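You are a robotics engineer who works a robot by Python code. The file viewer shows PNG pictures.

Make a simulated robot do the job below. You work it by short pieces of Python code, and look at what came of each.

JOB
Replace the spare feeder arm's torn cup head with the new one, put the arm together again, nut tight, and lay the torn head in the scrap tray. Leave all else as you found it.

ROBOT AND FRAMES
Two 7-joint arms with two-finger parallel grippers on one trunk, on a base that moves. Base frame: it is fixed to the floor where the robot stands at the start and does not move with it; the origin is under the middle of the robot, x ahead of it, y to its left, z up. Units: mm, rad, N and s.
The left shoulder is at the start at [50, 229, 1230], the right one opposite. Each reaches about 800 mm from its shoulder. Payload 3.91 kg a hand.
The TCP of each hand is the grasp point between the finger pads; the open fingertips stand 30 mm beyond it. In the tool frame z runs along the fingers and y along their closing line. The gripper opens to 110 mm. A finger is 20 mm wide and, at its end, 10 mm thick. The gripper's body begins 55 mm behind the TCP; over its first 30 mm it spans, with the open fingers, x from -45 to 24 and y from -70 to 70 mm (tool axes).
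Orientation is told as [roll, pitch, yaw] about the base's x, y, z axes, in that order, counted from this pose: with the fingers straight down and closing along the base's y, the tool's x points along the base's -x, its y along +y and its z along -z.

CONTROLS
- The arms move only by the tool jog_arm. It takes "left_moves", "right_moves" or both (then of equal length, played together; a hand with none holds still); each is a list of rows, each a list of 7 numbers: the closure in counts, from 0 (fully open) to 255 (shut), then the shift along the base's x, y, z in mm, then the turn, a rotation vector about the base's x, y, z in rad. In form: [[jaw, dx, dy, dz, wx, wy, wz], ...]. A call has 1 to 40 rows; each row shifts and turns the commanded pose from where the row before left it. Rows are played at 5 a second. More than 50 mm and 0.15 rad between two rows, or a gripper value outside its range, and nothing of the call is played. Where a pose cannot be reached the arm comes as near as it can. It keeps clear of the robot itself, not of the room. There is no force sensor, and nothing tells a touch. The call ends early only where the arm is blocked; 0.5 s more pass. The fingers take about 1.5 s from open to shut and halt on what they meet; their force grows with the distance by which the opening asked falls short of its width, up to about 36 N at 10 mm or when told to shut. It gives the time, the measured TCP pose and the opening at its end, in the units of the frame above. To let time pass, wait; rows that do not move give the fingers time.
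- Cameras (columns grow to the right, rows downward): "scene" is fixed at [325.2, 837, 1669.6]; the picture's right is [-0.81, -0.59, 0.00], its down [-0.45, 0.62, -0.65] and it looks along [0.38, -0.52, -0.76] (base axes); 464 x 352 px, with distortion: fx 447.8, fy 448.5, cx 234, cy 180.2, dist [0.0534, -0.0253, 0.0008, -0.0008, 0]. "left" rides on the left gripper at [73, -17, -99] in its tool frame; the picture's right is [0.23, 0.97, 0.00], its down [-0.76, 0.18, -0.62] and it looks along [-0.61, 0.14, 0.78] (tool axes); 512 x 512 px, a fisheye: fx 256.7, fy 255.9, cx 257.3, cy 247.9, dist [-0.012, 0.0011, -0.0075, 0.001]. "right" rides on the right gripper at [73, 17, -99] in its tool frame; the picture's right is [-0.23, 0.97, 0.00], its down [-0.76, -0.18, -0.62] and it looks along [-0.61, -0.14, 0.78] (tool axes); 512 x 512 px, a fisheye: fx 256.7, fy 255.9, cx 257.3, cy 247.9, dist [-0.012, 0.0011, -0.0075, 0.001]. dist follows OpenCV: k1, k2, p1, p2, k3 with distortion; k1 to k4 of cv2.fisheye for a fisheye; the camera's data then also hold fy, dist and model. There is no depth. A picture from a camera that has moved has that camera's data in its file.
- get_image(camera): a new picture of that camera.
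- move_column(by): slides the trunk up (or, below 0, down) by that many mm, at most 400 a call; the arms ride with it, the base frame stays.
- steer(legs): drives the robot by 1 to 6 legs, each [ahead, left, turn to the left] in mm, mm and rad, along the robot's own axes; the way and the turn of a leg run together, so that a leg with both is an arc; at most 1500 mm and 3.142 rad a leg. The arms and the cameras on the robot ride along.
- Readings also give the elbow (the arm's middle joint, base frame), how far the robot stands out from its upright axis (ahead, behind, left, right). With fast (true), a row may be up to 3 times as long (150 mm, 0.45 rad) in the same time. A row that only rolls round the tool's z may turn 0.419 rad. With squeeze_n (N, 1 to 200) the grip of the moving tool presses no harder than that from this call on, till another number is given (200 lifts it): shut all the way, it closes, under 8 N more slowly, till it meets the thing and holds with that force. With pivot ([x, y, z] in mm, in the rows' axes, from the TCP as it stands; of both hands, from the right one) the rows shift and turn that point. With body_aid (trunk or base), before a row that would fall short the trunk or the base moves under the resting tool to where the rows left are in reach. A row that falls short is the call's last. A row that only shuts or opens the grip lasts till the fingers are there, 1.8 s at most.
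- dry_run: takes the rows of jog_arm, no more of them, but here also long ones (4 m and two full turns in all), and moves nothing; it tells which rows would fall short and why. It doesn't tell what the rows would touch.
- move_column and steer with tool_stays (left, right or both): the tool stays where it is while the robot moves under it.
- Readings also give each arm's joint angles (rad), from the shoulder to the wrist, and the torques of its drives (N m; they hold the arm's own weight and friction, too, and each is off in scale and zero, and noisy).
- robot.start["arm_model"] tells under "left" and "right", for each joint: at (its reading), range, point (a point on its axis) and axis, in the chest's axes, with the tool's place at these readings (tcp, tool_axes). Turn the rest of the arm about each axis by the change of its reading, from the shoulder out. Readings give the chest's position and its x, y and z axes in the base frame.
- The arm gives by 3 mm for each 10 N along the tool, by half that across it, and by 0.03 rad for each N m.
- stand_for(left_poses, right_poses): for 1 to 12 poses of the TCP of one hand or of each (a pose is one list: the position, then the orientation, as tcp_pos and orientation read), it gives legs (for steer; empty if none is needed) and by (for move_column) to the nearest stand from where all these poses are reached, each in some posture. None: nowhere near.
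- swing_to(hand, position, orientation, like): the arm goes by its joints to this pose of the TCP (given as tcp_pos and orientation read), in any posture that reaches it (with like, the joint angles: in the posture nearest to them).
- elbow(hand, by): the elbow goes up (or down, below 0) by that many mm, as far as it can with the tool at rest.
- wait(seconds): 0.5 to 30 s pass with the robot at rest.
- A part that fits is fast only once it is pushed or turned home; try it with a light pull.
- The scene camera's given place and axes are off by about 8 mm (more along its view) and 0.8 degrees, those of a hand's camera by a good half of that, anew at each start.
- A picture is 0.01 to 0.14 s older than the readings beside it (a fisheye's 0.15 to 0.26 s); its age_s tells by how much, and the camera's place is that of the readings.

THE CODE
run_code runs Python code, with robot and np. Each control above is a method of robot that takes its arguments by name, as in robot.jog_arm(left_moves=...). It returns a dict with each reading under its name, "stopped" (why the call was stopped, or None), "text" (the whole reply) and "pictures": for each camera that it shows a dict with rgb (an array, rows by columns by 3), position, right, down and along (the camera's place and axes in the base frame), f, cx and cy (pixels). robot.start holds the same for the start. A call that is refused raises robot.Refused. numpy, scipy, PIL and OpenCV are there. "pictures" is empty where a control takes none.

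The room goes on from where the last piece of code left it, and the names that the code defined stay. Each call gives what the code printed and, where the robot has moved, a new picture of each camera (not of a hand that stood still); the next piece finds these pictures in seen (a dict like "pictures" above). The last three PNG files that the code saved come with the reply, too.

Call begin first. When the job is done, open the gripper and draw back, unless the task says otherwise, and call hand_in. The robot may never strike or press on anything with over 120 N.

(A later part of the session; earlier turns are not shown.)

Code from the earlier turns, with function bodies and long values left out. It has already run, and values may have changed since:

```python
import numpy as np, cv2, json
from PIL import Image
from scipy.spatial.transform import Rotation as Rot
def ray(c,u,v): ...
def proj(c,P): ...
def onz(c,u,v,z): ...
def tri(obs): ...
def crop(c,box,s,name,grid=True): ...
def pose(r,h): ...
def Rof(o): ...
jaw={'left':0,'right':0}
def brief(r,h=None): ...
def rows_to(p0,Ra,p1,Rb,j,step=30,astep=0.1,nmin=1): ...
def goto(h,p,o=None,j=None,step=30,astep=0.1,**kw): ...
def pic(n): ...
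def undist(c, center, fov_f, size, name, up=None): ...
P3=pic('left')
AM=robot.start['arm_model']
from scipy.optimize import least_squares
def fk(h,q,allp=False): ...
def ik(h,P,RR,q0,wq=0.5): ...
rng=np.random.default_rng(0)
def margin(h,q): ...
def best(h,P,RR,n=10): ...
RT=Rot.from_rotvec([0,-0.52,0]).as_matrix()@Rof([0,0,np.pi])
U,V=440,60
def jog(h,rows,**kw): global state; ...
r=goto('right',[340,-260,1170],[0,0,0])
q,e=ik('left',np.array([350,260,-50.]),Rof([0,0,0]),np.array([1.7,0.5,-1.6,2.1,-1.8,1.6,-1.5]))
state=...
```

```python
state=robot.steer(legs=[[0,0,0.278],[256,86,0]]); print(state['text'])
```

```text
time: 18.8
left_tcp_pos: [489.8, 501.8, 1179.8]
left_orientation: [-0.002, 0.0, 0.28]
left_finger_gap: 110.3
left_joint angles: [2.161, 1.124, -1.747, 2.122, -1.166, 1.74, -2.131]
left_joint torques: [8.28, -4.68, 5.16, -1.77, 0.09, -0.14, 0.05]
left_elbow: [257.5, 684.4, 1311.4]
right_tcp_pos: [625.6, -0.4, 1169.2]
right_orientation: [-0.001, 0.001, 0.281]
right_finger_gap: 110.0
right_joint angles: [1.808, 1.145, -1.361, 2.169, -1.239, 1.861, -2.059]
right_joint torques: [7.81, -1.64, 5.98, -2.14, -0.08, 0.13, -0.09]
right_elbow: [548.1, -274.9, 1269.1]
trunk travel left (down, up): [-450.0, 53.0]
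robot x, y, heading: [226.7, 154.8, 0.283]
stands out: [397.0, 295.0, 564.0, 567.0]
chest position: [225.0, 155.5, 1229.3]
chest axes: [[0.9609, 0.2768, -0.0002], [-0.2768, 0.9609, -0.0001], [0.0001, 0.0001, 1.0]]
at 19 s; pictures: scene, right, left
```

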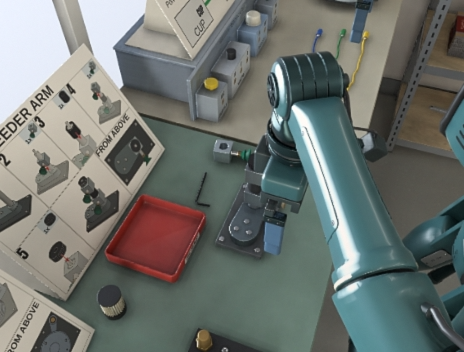

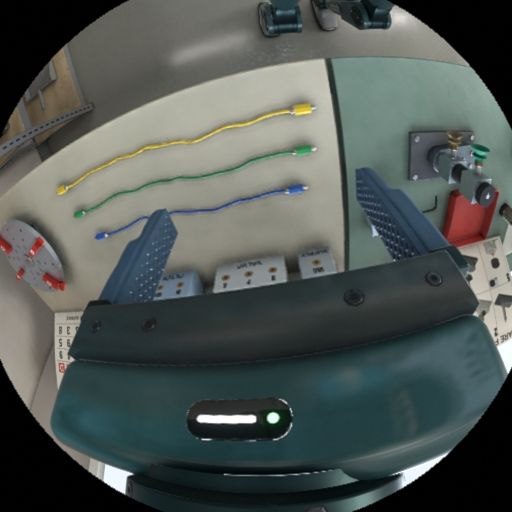

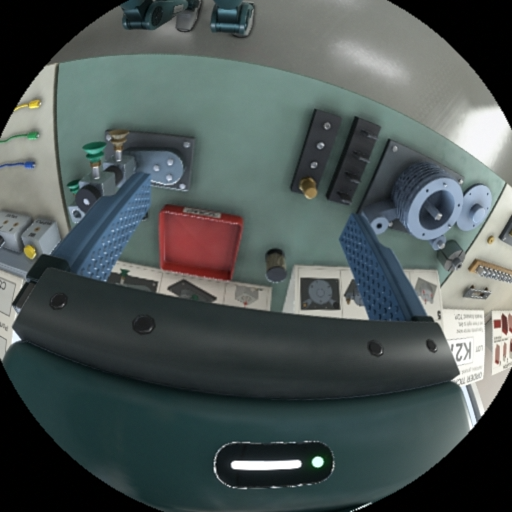

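```python
import time
YB=0.278
def B(u,v,z,org=(630,333)):
    return np.array([org[0]+u*np.cos(YB)-v*np.sin(YB),org[1]+u*np.sin(YB)+v*np.cos(YB),z])
def snap(h):
    global state
    state=robot.wait(seconds=0.5)
    r=robot.get_image(camera=h)
    c=dict(r['pictures'][h]); src=r if h+'_tcp_pos' in r else state
    c['tcp'],c['ori']=pose(src,h); c['gap']=src[h+'_finger_gap']; c['hand']=h
    return c
views=[]
r=goto('left',B(0,0,1180),[0,0,YB])
r=goto('left',B(0,0,1095),[0,0,YB]); brief(r,'left')
views.append(snap('left'))
for k in range(1,5):
    r=goto('left',B(0,0,1095),[0,0,YB+k*np.pi/3],astep=0.15); brief(r,'left')
    views.append(snap('left'))
def sheet(cs,box,s,name,cols=3):
    ims=[]
    for c in cs:
        crop(c,box,s,'/tmp/_t.png'); ims.append(np.array(Image.open('/tmp/_t.png')))
    while len(ims)%cols: ims.append(np.zeros_like(ims[0]))
    Image.fromarray(np.vstack([np.hstack(ims[i:i+cols]) for i in range(0,len(ims),cols)])).save(name)
sheet(views,(120,20,400,300),2,'a.png')
```

```text
left [630.5, 333.0, 1096.1] [-0.001, 0.0, 0.28] gap 110.3 q [1.911, 0.412, -1.81, 1.723, -1.276, 1.431, -1.89] tq [13.13, -0.29, 6.44, -1.04, 0.09, -0.14, 0.09]
t 22.0 stopped None chest [225.2, 154.9, 1228.6]
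left [628.3, 332.4, 1095.9] [0.0, -0.002, 1.324] gap 110.3 q [1.993, 0.391, -1.915, 1.731, -1.206, 1.349, -0.866] tq [12.49, -1.0, 6.05, -1.97, 0.04, -0.14, -0.03]
t 24.2 stopped None chest [227.0, 154.4, 1230.8]
left [631.3, 332.0, 1095.3] [0.001, -0.002, 2.379] gap 110.3 q [2.079, 0.353, -2.025, 1.719, -1.117, 1.271, 0.141] tq [12.34, -0.95, 5.71, -1.53, -0.06, -0.26, 0.03]
t 26.7 stopped None chest [226.3, 155.6, 1228.0]
left [631.3, 333.6, 1094.8] [0.001, 0.003, -2.861] gap 110.3 q [2.197, 0.293, -2.178, 1.728, -0.988, 1.15, 1.121] tq [12.12, -0.62, 5.21, -2.67, 0.01, -0.05, 0.04]
t 29.1 stopped None chest [226.5, 155.8, 1228.3]
left [629.0, 332.8, 1094.8] [0.0, -0.002, -1.813] gap 110.3 q [2.257, 0.25, -2.258, 1.735, -0.906, 1.086, 2.126] tq [12.45, 0.55, 4.33, -2.38, -0.05, -0.24, 0.08]
t 31.4 stopped None chest [224.9, 154.8, 1230.8]
at 32 s; pictures: scene, left, _t.png, a.png
```

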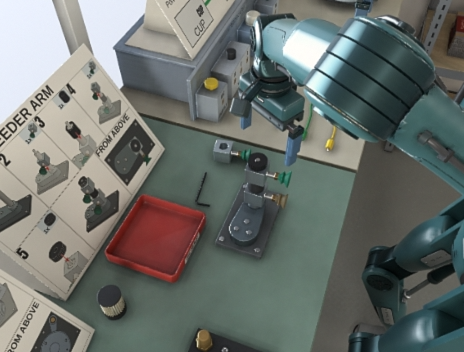

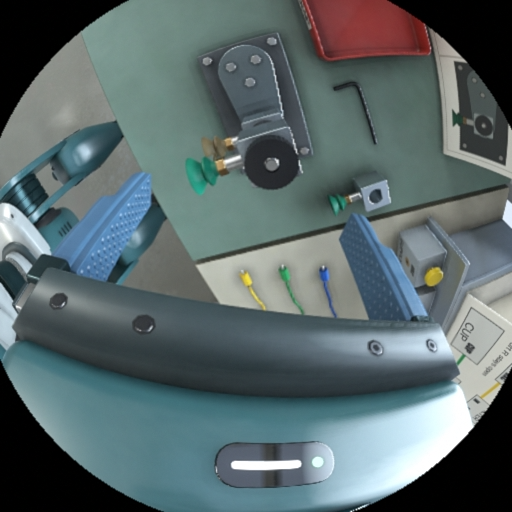

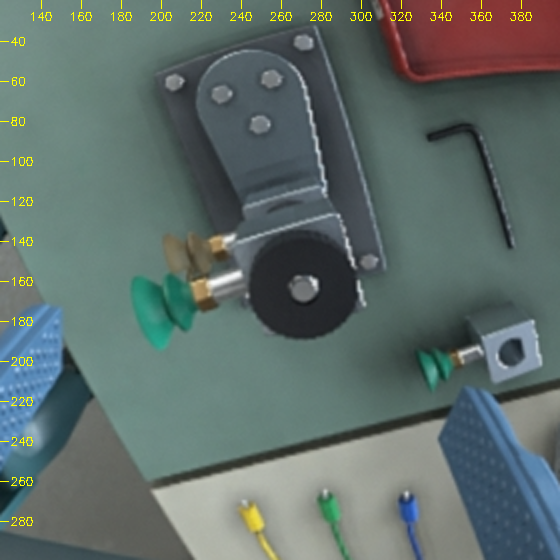

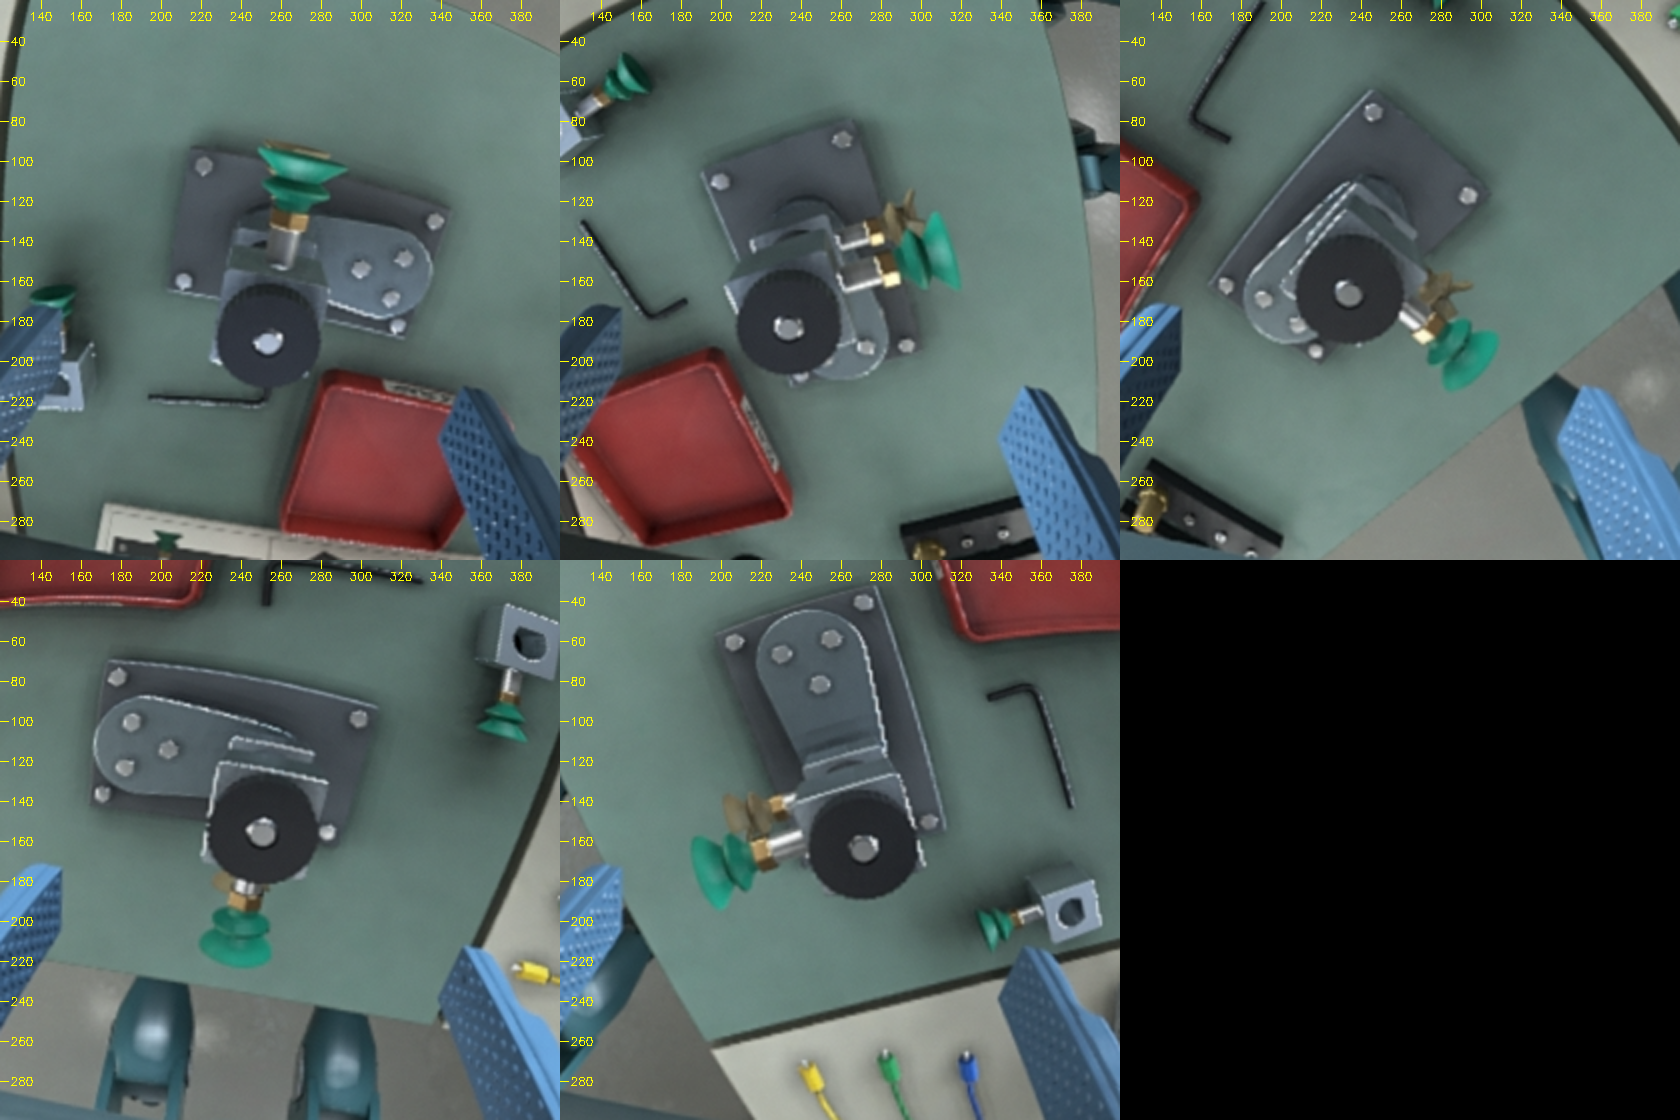

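```python
def sheet(cs,box,s,name,cols=3):
    ims=[]
    for i,c in enumerate(cs):
        bx=box[i] if isinstance(box,list) else box
        ims.append(crop(c,bx,s,None))
    while len(ims)%cols: ims.append(np.zeros_like(ims[0]))
    Image.fromarray(np.vstack([np.hstack(ims[i:i+cols]) for i in range(0,len(ims),cols)])).save(name)
def crop(c,box,s,name,grid=True,marks=None,lines=None,gamma=1.0):
    x0,y0,x1,y1=box
    a=c['rgb'][y0:y1,x0:x1]
    if gamma!=1.0: a=(255*(a/255.)**gamma).astype(np.uint8)
    a=np.ascontiguousarray(cv2.resize(a,None,fx=s,fy=s,interpolation=cv2.INTER_CUBIC))
    if grid:
        st=10 if (x1-x0)<=160 else 20
        for x in range((x0//st+1)*st,x1,st):
            X=int((x-x0+0.5)*s);cv2.line(a,(X,0),(X,8),(255,255,0),1);cv2.putText(a,str(x),(X-12,20),0,0.38,(255,255,0),1)
        for y in range((y0//st+1)*st,y1,st):
            Y=int((y-y0+0.5)*s);cv2.line(a,(0,Y),(8,Y),(255,255,0),1);cv2.putText(a,str(y),(10,Y+4),0,0.38,(255,255,0),1)
    marks=marks if marks is not None else c.get('marks')
    lines=lines if lines is not None else c.get('lines')
    if marks is not None:
        for m in marks: cv2.drawMarker(a,(int(round((m[0]-x0+0.5)*s-.5)),int(round((m[1]-y0+0.5)*s-.5))),(255,0,0),cv2.MARKER_CROSS,9,1)
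    if lines is not None:
        cols_=[(255,0,0),(255,255,0),(0,255,255),(255,0,255),(0,255,0)]
        for i,l in enumerate(lines):
            pts=(((np.array(l)-[x0,y0]+0.5)*s-.5)*16).astype(np.int32)
            cv2.polylines(a,[pts],False,cols_[i%5],1,cv2.LINE_AA,4)
    if name: Image.fromarray(a).save(name)
    return a
def RB(yaw,tilt=0.0,yb=None):
    # tool rolled by yaw, then leaned so that the fingers point ahead by tilt
    return Rot.from_rotvec([0,0,YB if yb is None else yb]).as_matrix()@Rot.from_rotvec([0,-tilt,0]).as_matrix()@Rof([0,0,yaw])
for p,RR in [(B(0,70,1085),RB(np.pi)),(B(-70,60,1085),RB(np.pi,0.52)),(B(-10,0,1085),RB(np.pi,0.52)),(B(40,-90,1085),RB(np.pi,0.52)),(B(0,0,1170),RB(np.pi,0.3)),(B(0,-40,1085),RB(np.pi/2,0.4))]:
    r=goto('left',p,RR,astep=0.15); brief(r,'left')
    views.append(snap('left'))
sheet(views[5:],(80,20,440,320),1.5,'a.png')
```

```text
left [608.8, 400.4, 1084.5] [-0.005, -0.003, -2.866] gap 110.3 q [2.159, 0.522, -2.169, 1.836, -1.126, 1.208, 1.07] tq [11.72, -1.65, 5.85, -1.47, -0.01, -0.11, 0.08]
t 33.8 stopped None chest [225.0, 155.2, 1230.8]
left [547.1, 371.6, 1085.7] [-0.001, 0.529, -2.865] gap 110.3 q [2.334, 0.531, -2.218, 2.435, -1.852, 1.077, 1.904] tq [9.48, -2.16, 4.05, -1.6, -0.44, 0.13, 0.09]
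t 35.6 stopped None chest [226.2, 156.2, 1229.2]
left [619.5, 329.5, 1084.0] [-0.001, 0.518, -2.863] gap 110.3 q [2.224, 0.33, -2.154, 2.128, -1.758, 1.047, 1.806] tq [10.55, 0.11, 4.91, -1.57, -0.45, -0.1, 0.12]
t 37.1 stopped None chest [226.1, 155.8, 1229.2]
left [692.5, 256.3, 1084.5] [-0.001, 0.518, -2.863] gap 110.3 q [2.105, 0.066, -2.072, 1.74, -1.644, 1.075, 1.686] tq [12.13, 1.12, 4.91, -2.31, -0.5, -0.19, 0.06]
t 38.8 stopped None chest [226.1, 155.9, 1229.5]
left [631.9, 333.8, 1170.1] [0.001, 0.302, -2.869] gap 110.3 q [2.264, 0.414, -1.958, 1.878, -1.283, 1.258, 1.342] tq [10.67, -0.92, 5.3, -3.24, -0.17, -0.18, 0.06]
t 40.7 stopped None chest [226.1, 155.8, 1228.8]
left [639.6, 295.1, 1085.7] [-0.4, 0.002, 1.849] gap 110.3 q [2.093, 0.274, -2.0, 1.943, -1.606, 1.157, 0.079] tq [11.73, 0.38, 5.5, -1.68, -0.3, -0.09, 0.12]
t 43.8 stopped None chest [226.2, 155.8, 1228.8]
at 44 s; pictures: scene, left, a.png
```

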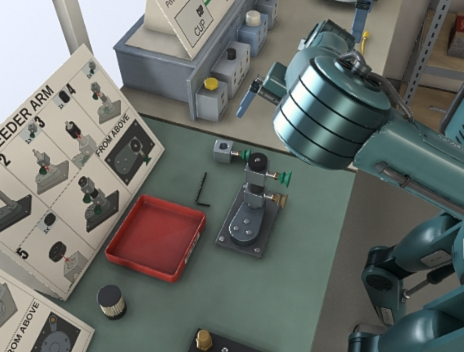

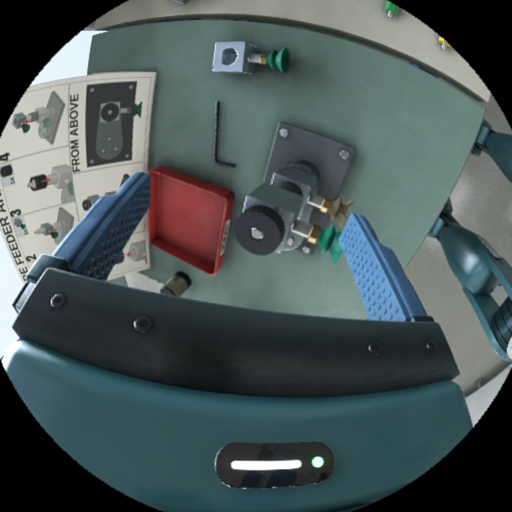

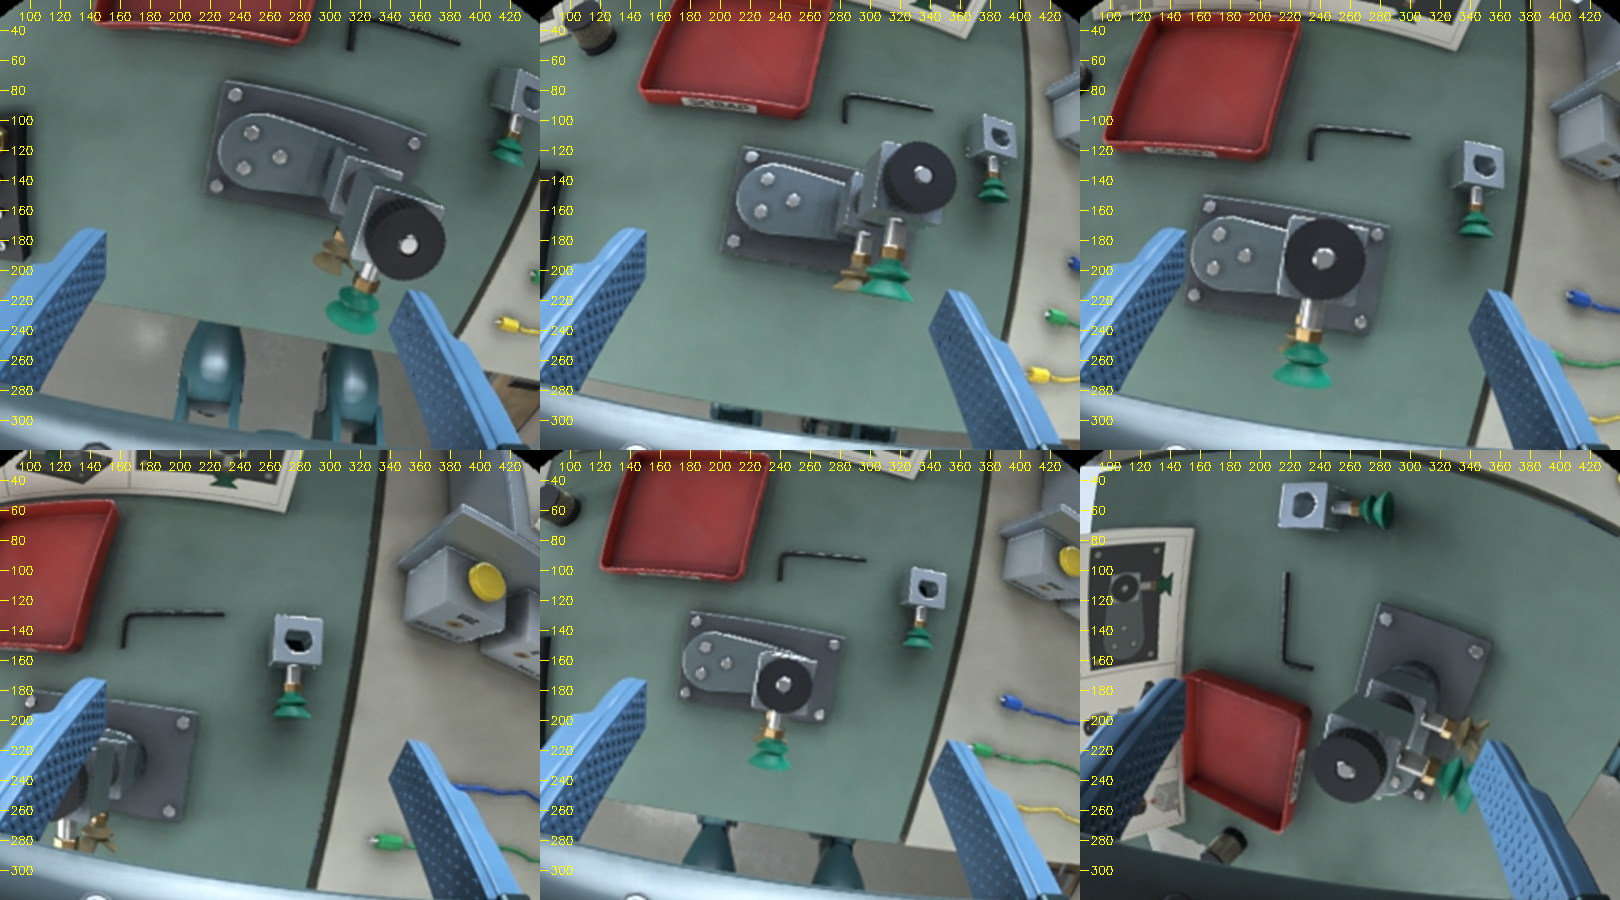

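```python
raw={0:dict(A=(204,165),Bs=(435,220),C=(398,326),D=(184,281),E=(361,269),F=(404,257),G=(391,298),T=(268,342)),
1:dict(A=(842,139),D=(720,181),Bs=(906,345),F=(866,347),T=(788,327)),
2:dict(D=(1373,111),A=(1468,196),C=(1226,285),Bs=(1316,351),G=(1263,298),T=(1349,293)),
3:dict(C=(117,677),D=(359,719),Bs=(102,793),A=(327,832),G=(132,722),E=(168,749),F=(124,767),T=(262,832)),
4:dict(Bs=(734,642),C=(864,602),D=(929,821),F=(781,654),G=(831,638),E=(820,684),T=(863,848)),
5:dict(C=(235,94),D=(414,143),Bs=(217,186),G=(251,132),E=(279,157),F=(244,169),T=(409,244)),
6:dict(C=(751,157),Bs=(734,241),G=(767,179),E=(793,201),F=(760,212),T=(922,174)),
7:dict(C=(1210,206),D=(1378,233),Bs=(1194,295),A=(1361,321),G=(1219,233),E=(1244,255),F=(1213,268),T=(1323,258)),
8:dict(C=(30,702),D=(183,722),A=(169,811)),
9:dict(C=(696,621),D=(834,644),Bs=(685,692),A=(819,714),G=(706,647),E=(726,663),F=(701,673),T=(783,684)),
10:dict(D=(1385,619),A=(1476,651),T=(1346,769))}
obs=[]
for i,d in raw.items():
    for n,(X,Y) in d.items():
        if i<5: u=120+((X%560)+.5)/2-.5; v=20+((Y%560)+.5)/2-.5
        else: u=80+((X%540)+.5)/1.5-.5; v=20+((Y%450)+.5)/1.5-.5
        obs.append((i,n,u,v))
names=sorted({o[1] for o in obs})
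def camR(c): 
    M=np.array([c['right'],c['down'],c['along']]).T
    return Rot.from_matrix(M).as_matrix()
def corr(c,x,dv=None):
    c=dict(c);M=camR(c);p=np.array(c['position'])+M@x[:3];M=M@Rot.from_rotvec(x[3:6]).as_matrix()
    if dv is not None:
        Rd=Rot.from_rotvec(dv[3:]).as_matrix();p=c['tcp']+Rd@(p-c['tcp'])+dv[:3];M=Rd@M
    c['position']=p;c['right'],c['down'],c['along']=M.T;return c
def BA(views,obs,sp=0.4,sr=0.0015):
    names=sorted({o[1] for o in obs});nv=len(views)
    P0=np.array([tri([(views[i],u,v) for i,n2,u,v in obs if n2==n])[0] for n in names])
    def f(x):
        P=x[6:6+3*len(names)].reshape(-1,3);dv=x[6+3*len(names):].reshape(-1,6)
        cs=[corr(c,x[:6],dv[i]) for i,c in enumerate(views)]
        res=[(proj(cs[i],P[names.index(n)])[0]-[u,v])/0.4 for i,n,u,v in obs]
        return np.r_[np.ravel(res),(dv/[sp,sp,sp,sr,sr,sr]).ravel(),x[:3]/5,x[3:6]/0.01]
    s=least_squares(f,np.r_[np.zeros(6),P0.ravel(),np.zeros(6*nv)],x_scale='jac')
    cov=np.linalg.inv(s.jac.T@s.jac);sd=np.sqrt(np.diag(cov))
    print('rms px',np.sqrt(np.mean(s.fun[:2*len(obs)]**2))*.4,'x',s.x[:6].round(4),'sd',sd[:6].round(4))
    P=s.x[6:6+3*len(names)].reshape(-1,3)
    for k,n in enumerate(names): print(n,P[k].round(2),sd[6+3*k:9+3*k].round(2))
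    dv=s.x[6+3*len(names):].reshape(-1,6);print(dv.round(4))
    return s.x[:6],dict(zip(names,P)),dv
np.set_printoptions(suppress=True,linewidth=150)
XL,PT,dv=BA(views,obs)
for c in views[:3]:
    Rt=Rof(c['ori']);print(Rt.T@(c['position']-c['tcp']))
```

```text
rms px 0.23477139198736663 x [ 3.4469  1.4403 11.4462 -0.0008  0.0017  0.0112] sd [0.3396 0.561  0.8157 0.0016 0.0017 0.0022]
A [618.32 282.   866.47] [0.35 0.34 1.53]
Bs [576.98 423.5  866.09] [0.42 0.49 1.42]
C [651.95 445.3  866.77] [0.38 0.55 1.4 ]
D [693.2  303.76 866.61] [0.41 0.29 1.32]
E [626.31 393.61 889.75] [0.31 0.35 1.35]
F [606.17 412.34 890.16] [0.33 0.42 1.28]
G [633.18 420.4  889.11] [0.33 0.44 1.29]
T [ 641.94  339.74 1018.96] [0.22 0.2  0.75]
[[-0.0055 -0.0221 -0.0219  0.0001 -0.0001  0.    ]
 [-0.0816  0.213   0.0951  0.0002  0.0001  0.0009]
 [ 0.0581 -0.0242 -0.0848 -0.0002 -0.0002  0.0005]
 [ 0.0931 -0.2266 -0.0685 -0.0005 -0.0002  0.0004]
 [ 0.233   0.0915  0.009   0.     -0.0002  0.0003]
 [-0.0629 -0.0644 -0.1006 -0.001  -0.0006 -0.0004]
 [ 0.4226  0.362   0.0334  0.0008 -0.0013  0.    ]
 [-0.2394  0.1739  0.012   0.0014  0.0019 -0.0002]
 [ 0.1168 -0.0329 -0.0413 -0.0002 -0.0004 -0.0006]
 [-0.7537 -0.2059  0.1299  0.0003  0.002   0.    ]
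 [ 0.2194 -0.2643  0.0376 -0.001  -0.0002 -0.0004]]
[ 73.75216134 -18.21611661 -98.06376392]
[ 73.1872202  -18.27917255 -98.32834103]
[ 72.32879516 -17.67741932 -98.38040576]
at 44 s; pictures: none, as the robot has not moved
```

```python
YB=0.284;ORG=PT['T'][:2].copy()
def B(u,v,z):
    return np.array([ORG[0]+u*np.cos(YB)-v*np.sin(YB),ORG[1]+u*np.sin(YB)+v*np.cos(YB),z])
def toB(p):
    d=np.array(p[:2])-ORG;return np.array([d[0]*np.cos(YB)+d[1]*np.sin(YB),-d[0]*np.sin(YB)+d[1]*np.cos(YB),p[2]])
XC={'left':XL,'right':np.zeros(6)}
def cc(c): return corr(c,XC[c['hand']])
def toolpts(c,pts): return c['tcp']+np.array(pts,float)@Rof(c['ori']).T
c=views[7]
fl=[[[10,s*55,-20],[10,s*55,30],[-10,s*55,30],[-10,s*55,-20]] for s in (1,-1)]
crop(c,(60,140,440,330),4,'a.png',lines=[proj(cc(c),toolpts(c,fl[0])),proj(c,toolpts(c,fl[0])),proj(cc(c),toolpts(c,fl[1])),proj(c,toolpts(c,fl[1]))]);
# side view with the right hand
r=goto('left',B(-40,130,1130),RB(np.pi,0.2),astep=0.15); brief(r,'left')
Rside=Rot.from_rotvec([0,0,YB+np.pi/2]).as_matrix()@Rot.from_rotvec([0,-0.7,0]).as_matrix()@Rof([0,0,0])
p0,o0=pose(state,'right')
print(robot.dry_run(right_moves=rows_to(p0,Rof(o0),B(-20,-110,1000),Rside,0,50,0.15))['text'])
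```

```text
left [568.1, 452.6, 1131.2] [0.003, 0.199, -2.861] gap 110.3 q [2.288, 0.831, -2.105, 2.101, -1.332, 1.286, 1.143] tq [9.87, -3.66, 5.58, -1.54, -0.19, -0.36, 0.12]
t 46.9 stopped None chest [226.2, 155.8, 1229.3]
right hand would fall short: row 9, 10, 11, 12 (row 9: joint 7 at its end (1 is at the shoulder); short by 23.0 mm and 0.14 rad; another posture of the arm reaches the last pose; with body_aid the robot looks for a place from which the rows are in reach)
at 47 s; pictures: scene, left, a.png
```

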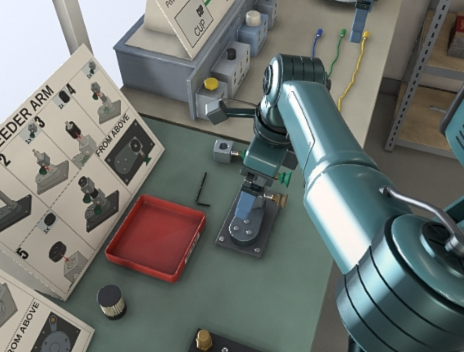

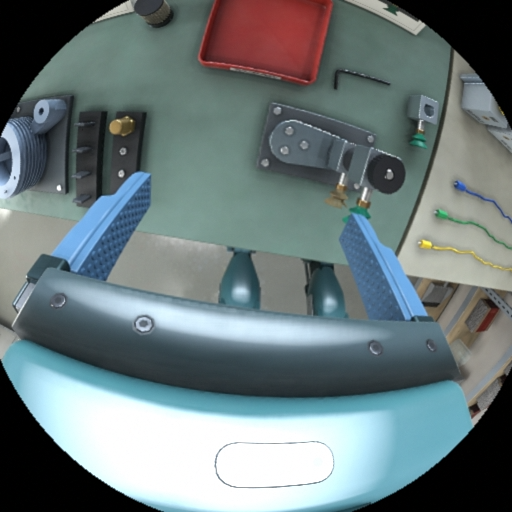

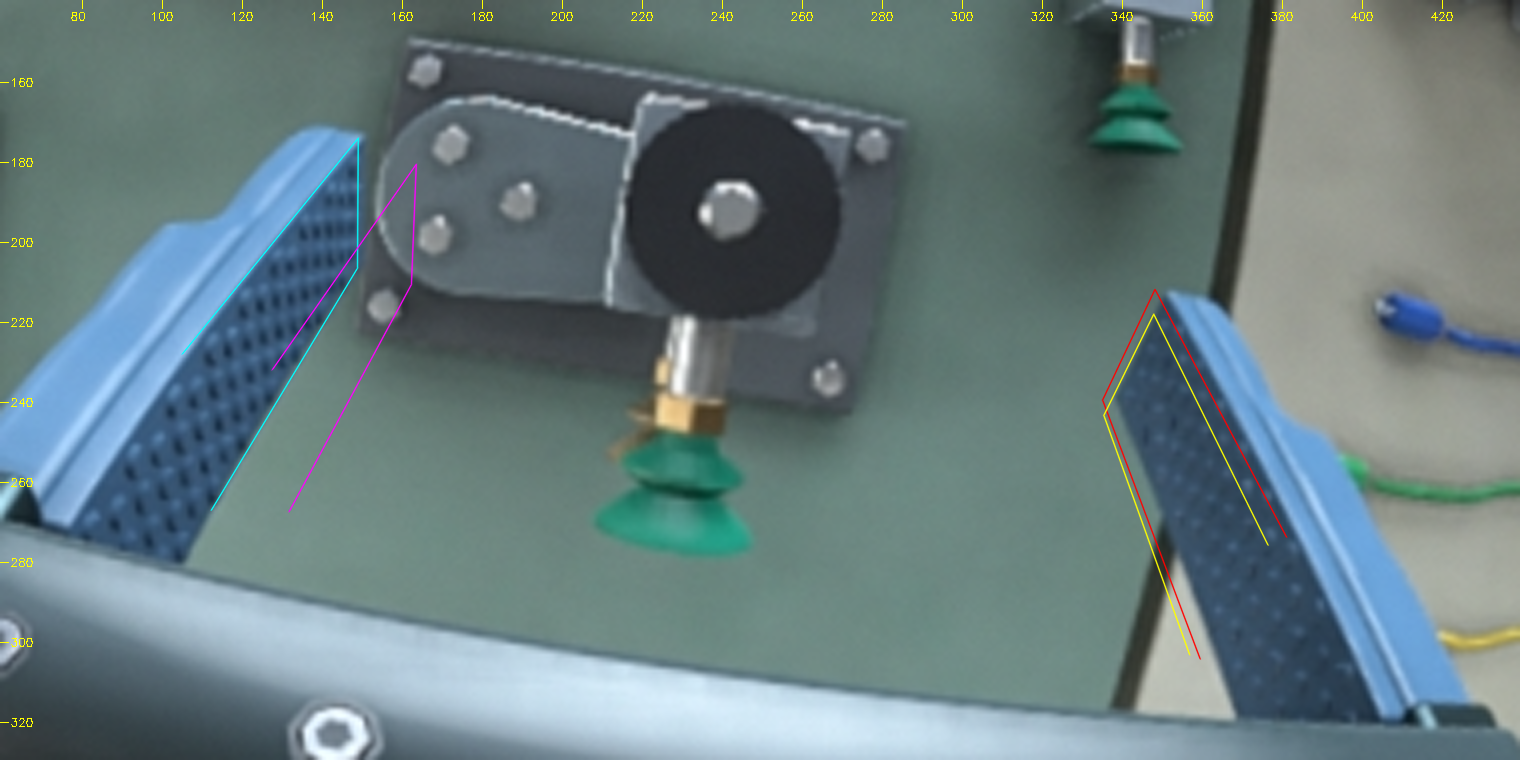

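```python
r=goto('right',B(-40,-260,1150),RB(0))
r=jog('right',[[0,0,0,0,0,0,-1.5*np.pi/16]]*16); brief(r,'right')
def RS(tilt,az=np.pi/2): return Rot.from_rotvec([0,0,YB+az]).as_matrix()@Rot.from_rotvec([0,-tilt,0]).as_matrix()@Rof([0,0,0])
p0,o0=pose(state,'right')
rows=rows_to(p0,Rof(o0),B(20,-150,1100),RS(0.75),0,40,0.12)+rows_to(B(20,-150,1100),RS(0.75),B(20,-130,990),RS(0.75),0,40,0.12)
print(robot.dry_run(right_moves=rows)['text'])
```

```text
right [675.3, 78.9, 1150.0] [0.001, -0.003, 1.849] gap 110.0 q [2.002, 0.857, -1.74, 1.934, -1.25, 1.62, 2.635] tq [10.58, -2.77, 6.83, -2.76, 0.02, 0.18, -0.18]
t 51.7 stopped None chest [225.2, 156.1, 1231.4]
every row is in reach
at 52 s; pictures: scene, right
```

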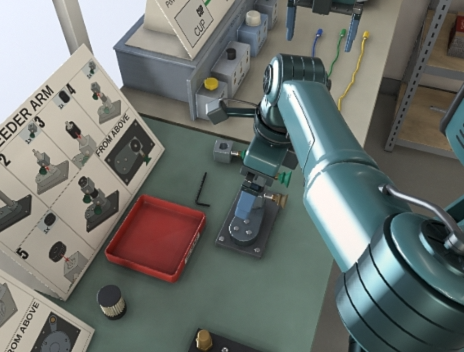

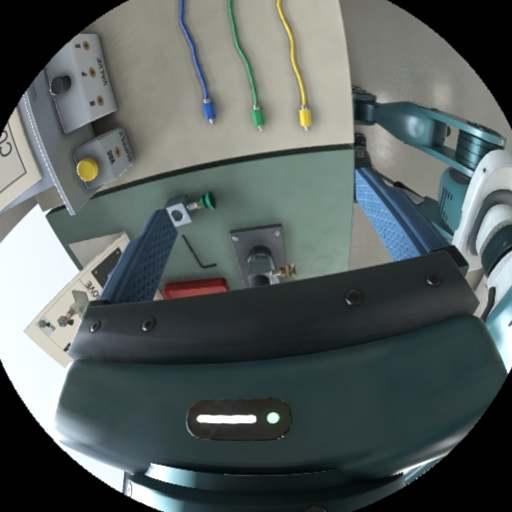

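```python
vr=[]
for p,RR in [(B(0,-60,1090),RS(0.0)),(B(-30,-110,1060),RS(0.4)),(B(0,-110,985),RS(0.8))]:
    r=goto('right',p,RR); brief(r,'right')
    vr.append(snap('right'))
for c in vr: c['marks']=proj(c,np.array([PT[n] for n in names]))
sheet(vr,(130,40,390,300),3,'a.png',cols=2)
```

```text
right [658.0, 283.4, 1090.8] [0.003, -0.002, 1.854] gap 110.0 q [1.838, 0.216, -1.756, 1.534, -1.3, 1.457, 2.845] tq [13.25, 0.85, 7.32, -1.71, -0.15, 0.01, -0.07]
t 53.8 stopped None chest [225.2, 156.0, 1231.4]
right [644.0, 227.1, 1059.1] [-0.005, -0.391, 1.858] gap 110.0 q [1.712, 0.639, -1.723, 1.901, -1.349, 1.1, 2.775] tq [11.72, -0.19, 7.46, -0.66, -0.02, -0.31, -0.11]
t 55.6 stopped None chest [226.9, 155.1, 1230.3]
right [673.4, 230.7, 984.5] [0.0, -0.796, 1.851] gap 110.0 q [1.337, 0.759, -1.625, 1.761, -1.208, 0.761, 2.304] tq [12.43, 0.85, 7.35, 1.13, 0.24, -0.46, -0.08]
t 57.5 stopped None chest [226.7, 154.8, 1230.3]
at 58 s; pictures: scene, right, a.png
```

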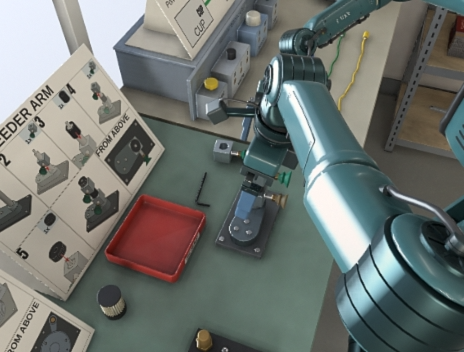

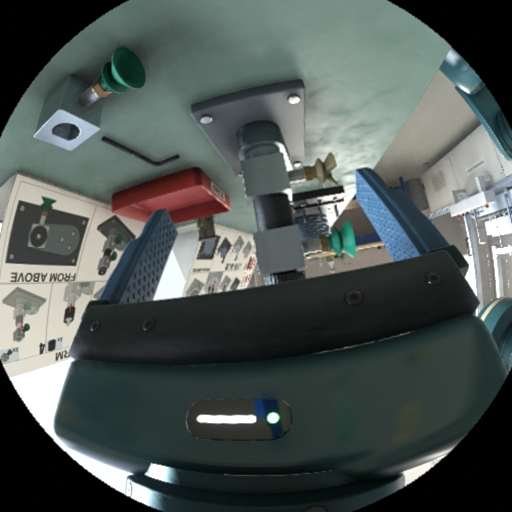

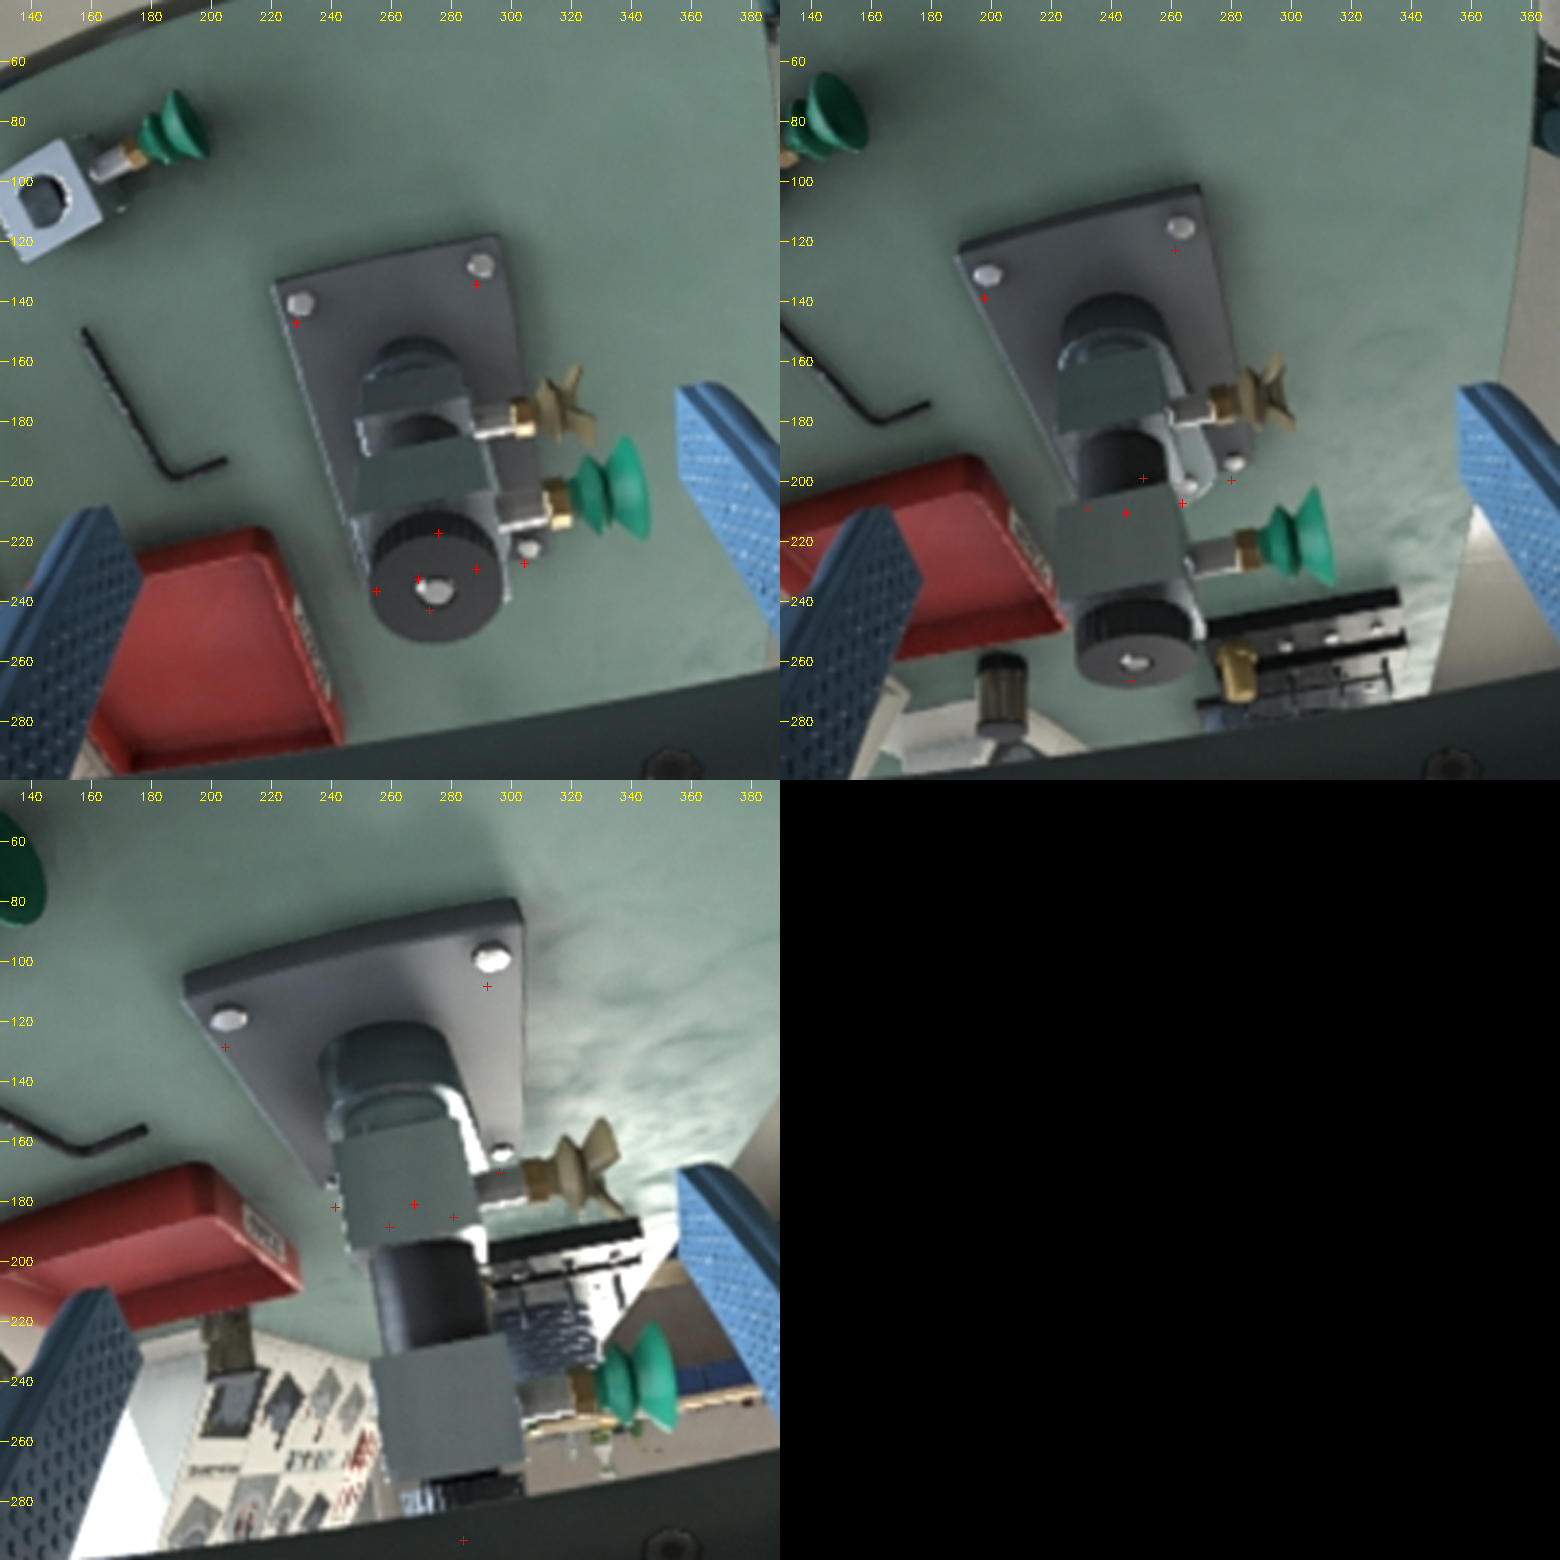

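```python
r=goto('right',B(0,-105,1010),RS(1.05)); brief(r,'right')
vr.append(snap('right'))
rawr={0:dict(D=(301,303),A=(481,265),Bs=(529,549),T=(436,590)),1:dict(D=(987,274),A=(1181,227),Bs=(1234,463),F=(1190,484),T=(1135,662)),2:dict(D=(229,1018),A=(491,957),Bs=(502,1152))}
obr=[(i,n,130+((X%780)+.5)/3-.5,40+((Y%780)+.5)/3-.5) for i,d in rawr.items() for n,(X,Y) in d.items()]
def fitcam(vs,ob):
    def f(x):
        dv=x[6:].reshape(-1,6)
        return np.r_[np.ravel([(proj(corr(vs[i],x[:6],dv[i]),PT[n])[0]-[u,v])/0.4 for i,n,u,v in ob]),(dv/[.4,.4,.4,.0015,.0015,.0015]).ravel(),x[:3]/5,x[3:6]/0.01]
    s=least_squares(f,np.zeros(6+6*len(vs)),x_scale='jac');print(s.x[:6].round(4),np.sqrt(np.mean(s.fun[:2*len(ob)]**2))*.4);return s.x[:6]
XC['right']=fitcam(vr[:3],obr)
def upright(c,P,f,size,name=None,grid=None,lines=None,gamma=1.0,up=(0,0,1.)):
    # undistorted view centred on world point P; returns image and a projector
    o=np.array(c['position']);d=np.array(P)-o;d/=np.linalg.norm(d)
    rt=np.cross(d,up);rt/=np.linalg.norm(rt);dn=np.cross(d,rt);W,H=size
    X,Y=np.meshgrid(np.arange(W)-W/2,np.arange(H)-H/2)
    D=d[None,None]*f+X[...,None]*rt+Y[...,None]*dn
    uv=proj(c,o+D.reshape(-1,3)).reshape(H,W,2).astype(np.float32)
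    a=cv2.remap(c['rgb'],uv[...,0],uv[...,1],cv2.INTER_CUBIC)
    if name: Image.fromarray(a).save(name)
    return a
def ortho(c,kind,val,rng1,rng2,s,name=None,gamma=1.0,lines=None,step=10):
    # picture re-projected on a plane of the bench frame. kind 'v': plane v=val, axes (u right, z up); 'z': plane z=val, axes (-v right, u up); 'u': plane u=val (-v right, z up)
    a=np.arange(rng1[0],rng1[1],1/s);b=np.arange(rng2[1],rng2[0],-1/s)
    A_,B_=np.meshgrid(a,b)
    if kind=='v': U,V,Z=A_,np.full_like(A_,val),B_
    elif kind=='z': U,V,Z=B_,-A_,np.full_like(A_,val)
    else: U,V,Z=np.full_like(A_,val),-A_,B_
    P=np.stack([ORG[0]+U*np.cos(YB)-V*np.sin(YB),ORG[1]+U*np.sin(YB)+V*np.cos(YB),Z],-1)
    uv=proj(c,P.reshape(-1,3)).reshape(*A_.shape,2).astype(np.float32)
    im=cv2.remap(c['rgb'],uv[...,0],uv[...,1],cv2.INTER_CUBIC)
    if gamma!=1: im=(255*(im/255.)**gamma).astype(np.uint8)
    im=np.ascontiguousarray(im);H,W=im.shape[:2]
    for x in range(int(np.ceil(rng1[0]/step))*step,int(rng1[1]),step):
        X=int(round((x-rng1[0])*s));cv2.line(im,(X,0),(X,8),(255,255,0),1);cv2.line(im,(X,H-8),(X,H),(255,255,0),1);cv2.putText(im,str(x if kind=='v' else -x),(X-10,20),0,0.38,(255,255,0),1)
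    for y in range(int(np.ceil(rng2[0]/step))*step,int(rng2[1]),step):
        Y=int(round((rng2[1]-y)*s));cv2.line(im,(0,Y),(8,Y),(255,255,0),1);cv2.line(im,(W-8,Y),(W,Y),(255,255,0),1);cv2.putText(im,str(y),(10,Y+4),0,0.38,(255,255,0),1)
    if lines:
        for l in lines:
            l=np.array(l,float)
            x=l[:,0] if kind=='v' else -l[:,0]
            pts=(np.stack([(x-rng1[0])*s,(rng2[1]-l[:,1])*s],-1)*16).astype(np.int32)
            cv2.polylines(im,[pts],False,(255,0,0),1,cv2.LINE_AA,4)
    if name: Image.fromarray(im).save(name)
    return im
c=cc(vr[3]);print(toB(c['position']))
a=ortho(c,'v',-17,(-80,40),(850,1040),5,gamma=0.7);b=ortho(c,'v',0,(-80,40),(850,1040),5,gamma=0.7,lines=[[(0,850),(0,1019),(10,1019)]])
Image.fromarray(np.hstack([a,b])).save('a.png')
```

```text
right [672.1, 241.4, 1011.7] [-0.004, -1.053, 1.866] gap 110.0 q [1.182, 0.799, -1.454, 1.747, -0.976, 0.717, 2.042] tq [11.12, 1.45, 7.54, 1.46, 0.46, -0.32, -0.15]
t 59.1 stopped None chest [226.9, 154.8, 1230.3]
[-1.1945  4.2109  4.7193 -0.0098 -0.0009 -0.0028] 0.3939694366953483
[ -13.1142571  -221.34241727  999.90522527]
at 60 s; pictures: scene, right, a.png
```

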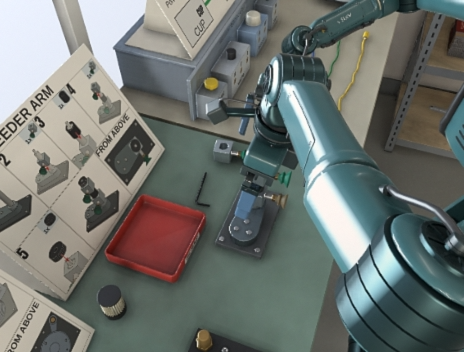

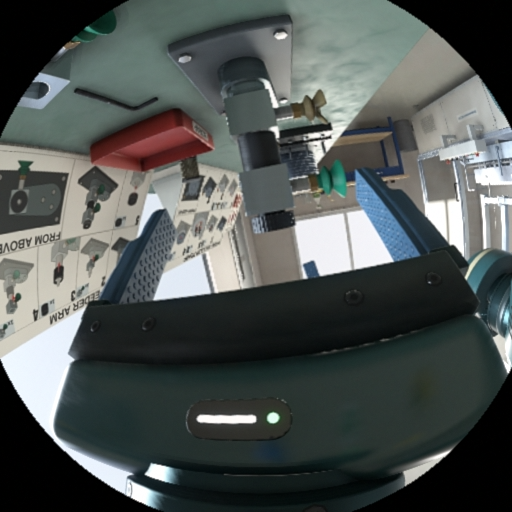

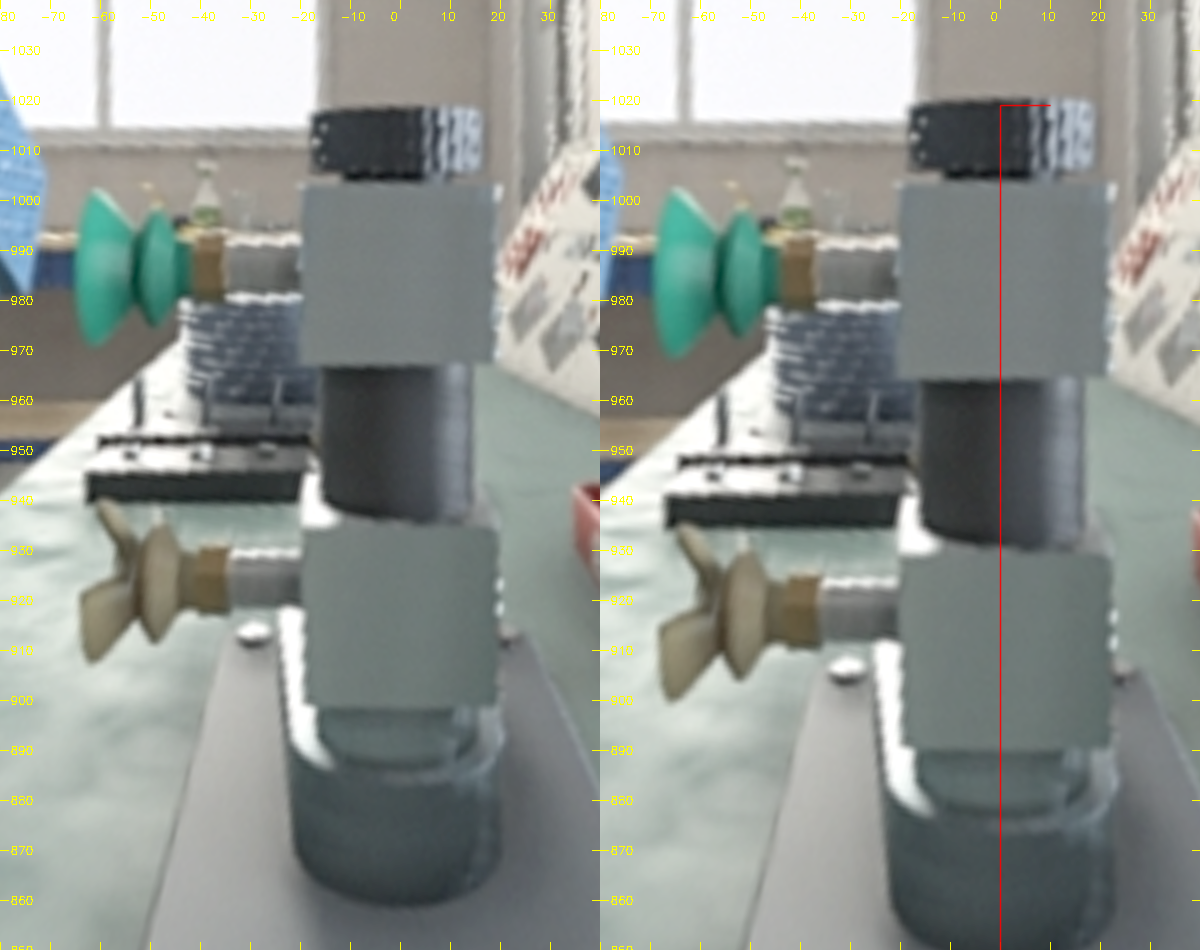

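```python
r=goto('right',B(5,-120,1005),RS(1.05))
def J(gap): return int(round(255*(1-gap/110.)))
r=goto('left',B(0,0,1100),RB(0.5),j=J(62),astep=0.15)
r=goto('left',B(0,0,1062),RB(-0.8),astep=0.15)
def rep(h='left',tag=''):
    p,o=pose(state,h);Rr=Rot.from_rotvec([0,0,-YB]).as_matrix()@Rof(o)
    print(tag,h,'B',toB(p).round(1),'zax',Rr[:,2].round(3),'yax ang',round(float(np.arctan2(-Rr[0,1],Rr[1,1])),3),'gap',state[h+'_finger_gap'],'q7',state[h+'_joint angles'][6],'tq',state[h+'_joint torques'],'chest',state['chest position'],'t',state['time'])
rep()
for i in range(2):
    state=robot.wait(seconds=0.5);rep(tag='wait')
for i in range(3):
    jog('left',[[J(62),0,0,0,0,0,0]]);rep(tag='zero')
for i in range(3):
    jog('left',[[J(62),0,0,-1,0,0,0]]);rep(tag='down1')
```

```text
left B [  -1.8   -0.7 1059.1] zax [-0.003  0.    -1.   ] yax ang -0.801 gap 61.9 q7 -2.7 tq [13.03, -0.52, 6.59, -0.48, 0.01, -0.02, 0.01] chest [225.2, 155.6, 1231.1] t 66.7
wait left B [  -1.8   -0.7 1059.2] zax [-0.001  0.    -1.   ] yax ang -0.799 gap 61.9 q7 -2.697 tq [13.49, -0.82, 6.2, -0.74, 0.04, -0.12, 0.13] chest [225.2, 155.6, 1231.1] t 67.2
wait left B [  -1.8   -0.7 1059.3] zax [-0.003  0.    -1.   ] yax ang -0.798 gap 61.9 q7 -2.697 tq [13.41, -1.01, 6.32, -0.53, 0.04, -0.16, 0.06] chest [225.2, 155.6, 1231.1] t 67.7
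zero left B [  -1.8   -0.7 1059.3] zax [-0.003  0.    -1.   ] yax ang -0.798 gap 61.9 q7 -2.697 tq [13.3, -1.08, 6.62, -0.55, 0.06, -0.17, 0.06] chest [225.2, 155.6, 1231.1] t 67.9
zero left B [  -1.8   -0.7 1059.3] zax [-0.003  0.    -1.   ] yax ang -0.798 gap 61.9 q7 -2.697 tq [13.02, -0.91, 6.58, -0.48, 0.04, -0.1, 0.03] chest [225.2, 155.6, 1231.1] t 68.2
zero left B [  -1.8   -0.7 1059.3] zax [-0.003  0.    -1.   ] yax ang -0.798 gap 61.9 q7 -2.697 tq [13.09, -1.23, 6.74, -0.35, 0.05, -0.17, 0.1] chest [225.2, 155.6, 1231.1] t 68.5
down1 left B [   0.7    0.2 1058.1] zax [-0.003  0.    -1.   ] yax ang -0.798 gap 61.9 q7 -2.697 tq [13.06, -1.29, 6.44, -0.66, 0.01, -0.2, 0.09] chest [225.2, 155.6, 1231.1] t 69.0
down1 left B [  -0.1   -0.5 1058.5] zax [-0.003  0.    -1.   ] yax ang -0.798 gap 61.9 q7 -2.695 tq [12.82, -1.14, 6.32, -0.23, -0.01, -0.18, 0.14] chest [225.2, 155.6, 1231.1] t 69.5
down1 left B [   0.1    0.5 1056.5] zax [-0.003  0.    -1.   ] yax ang -0.798 gap 61.9 q7 -2.698 tq [13.16, -1.41, 6.01, -0.74, 0.02, -0.2, 0.04] chest [225.2, 155.6, 1231.1] t 70.0
at 70 s; pictures: scene, right, left
```

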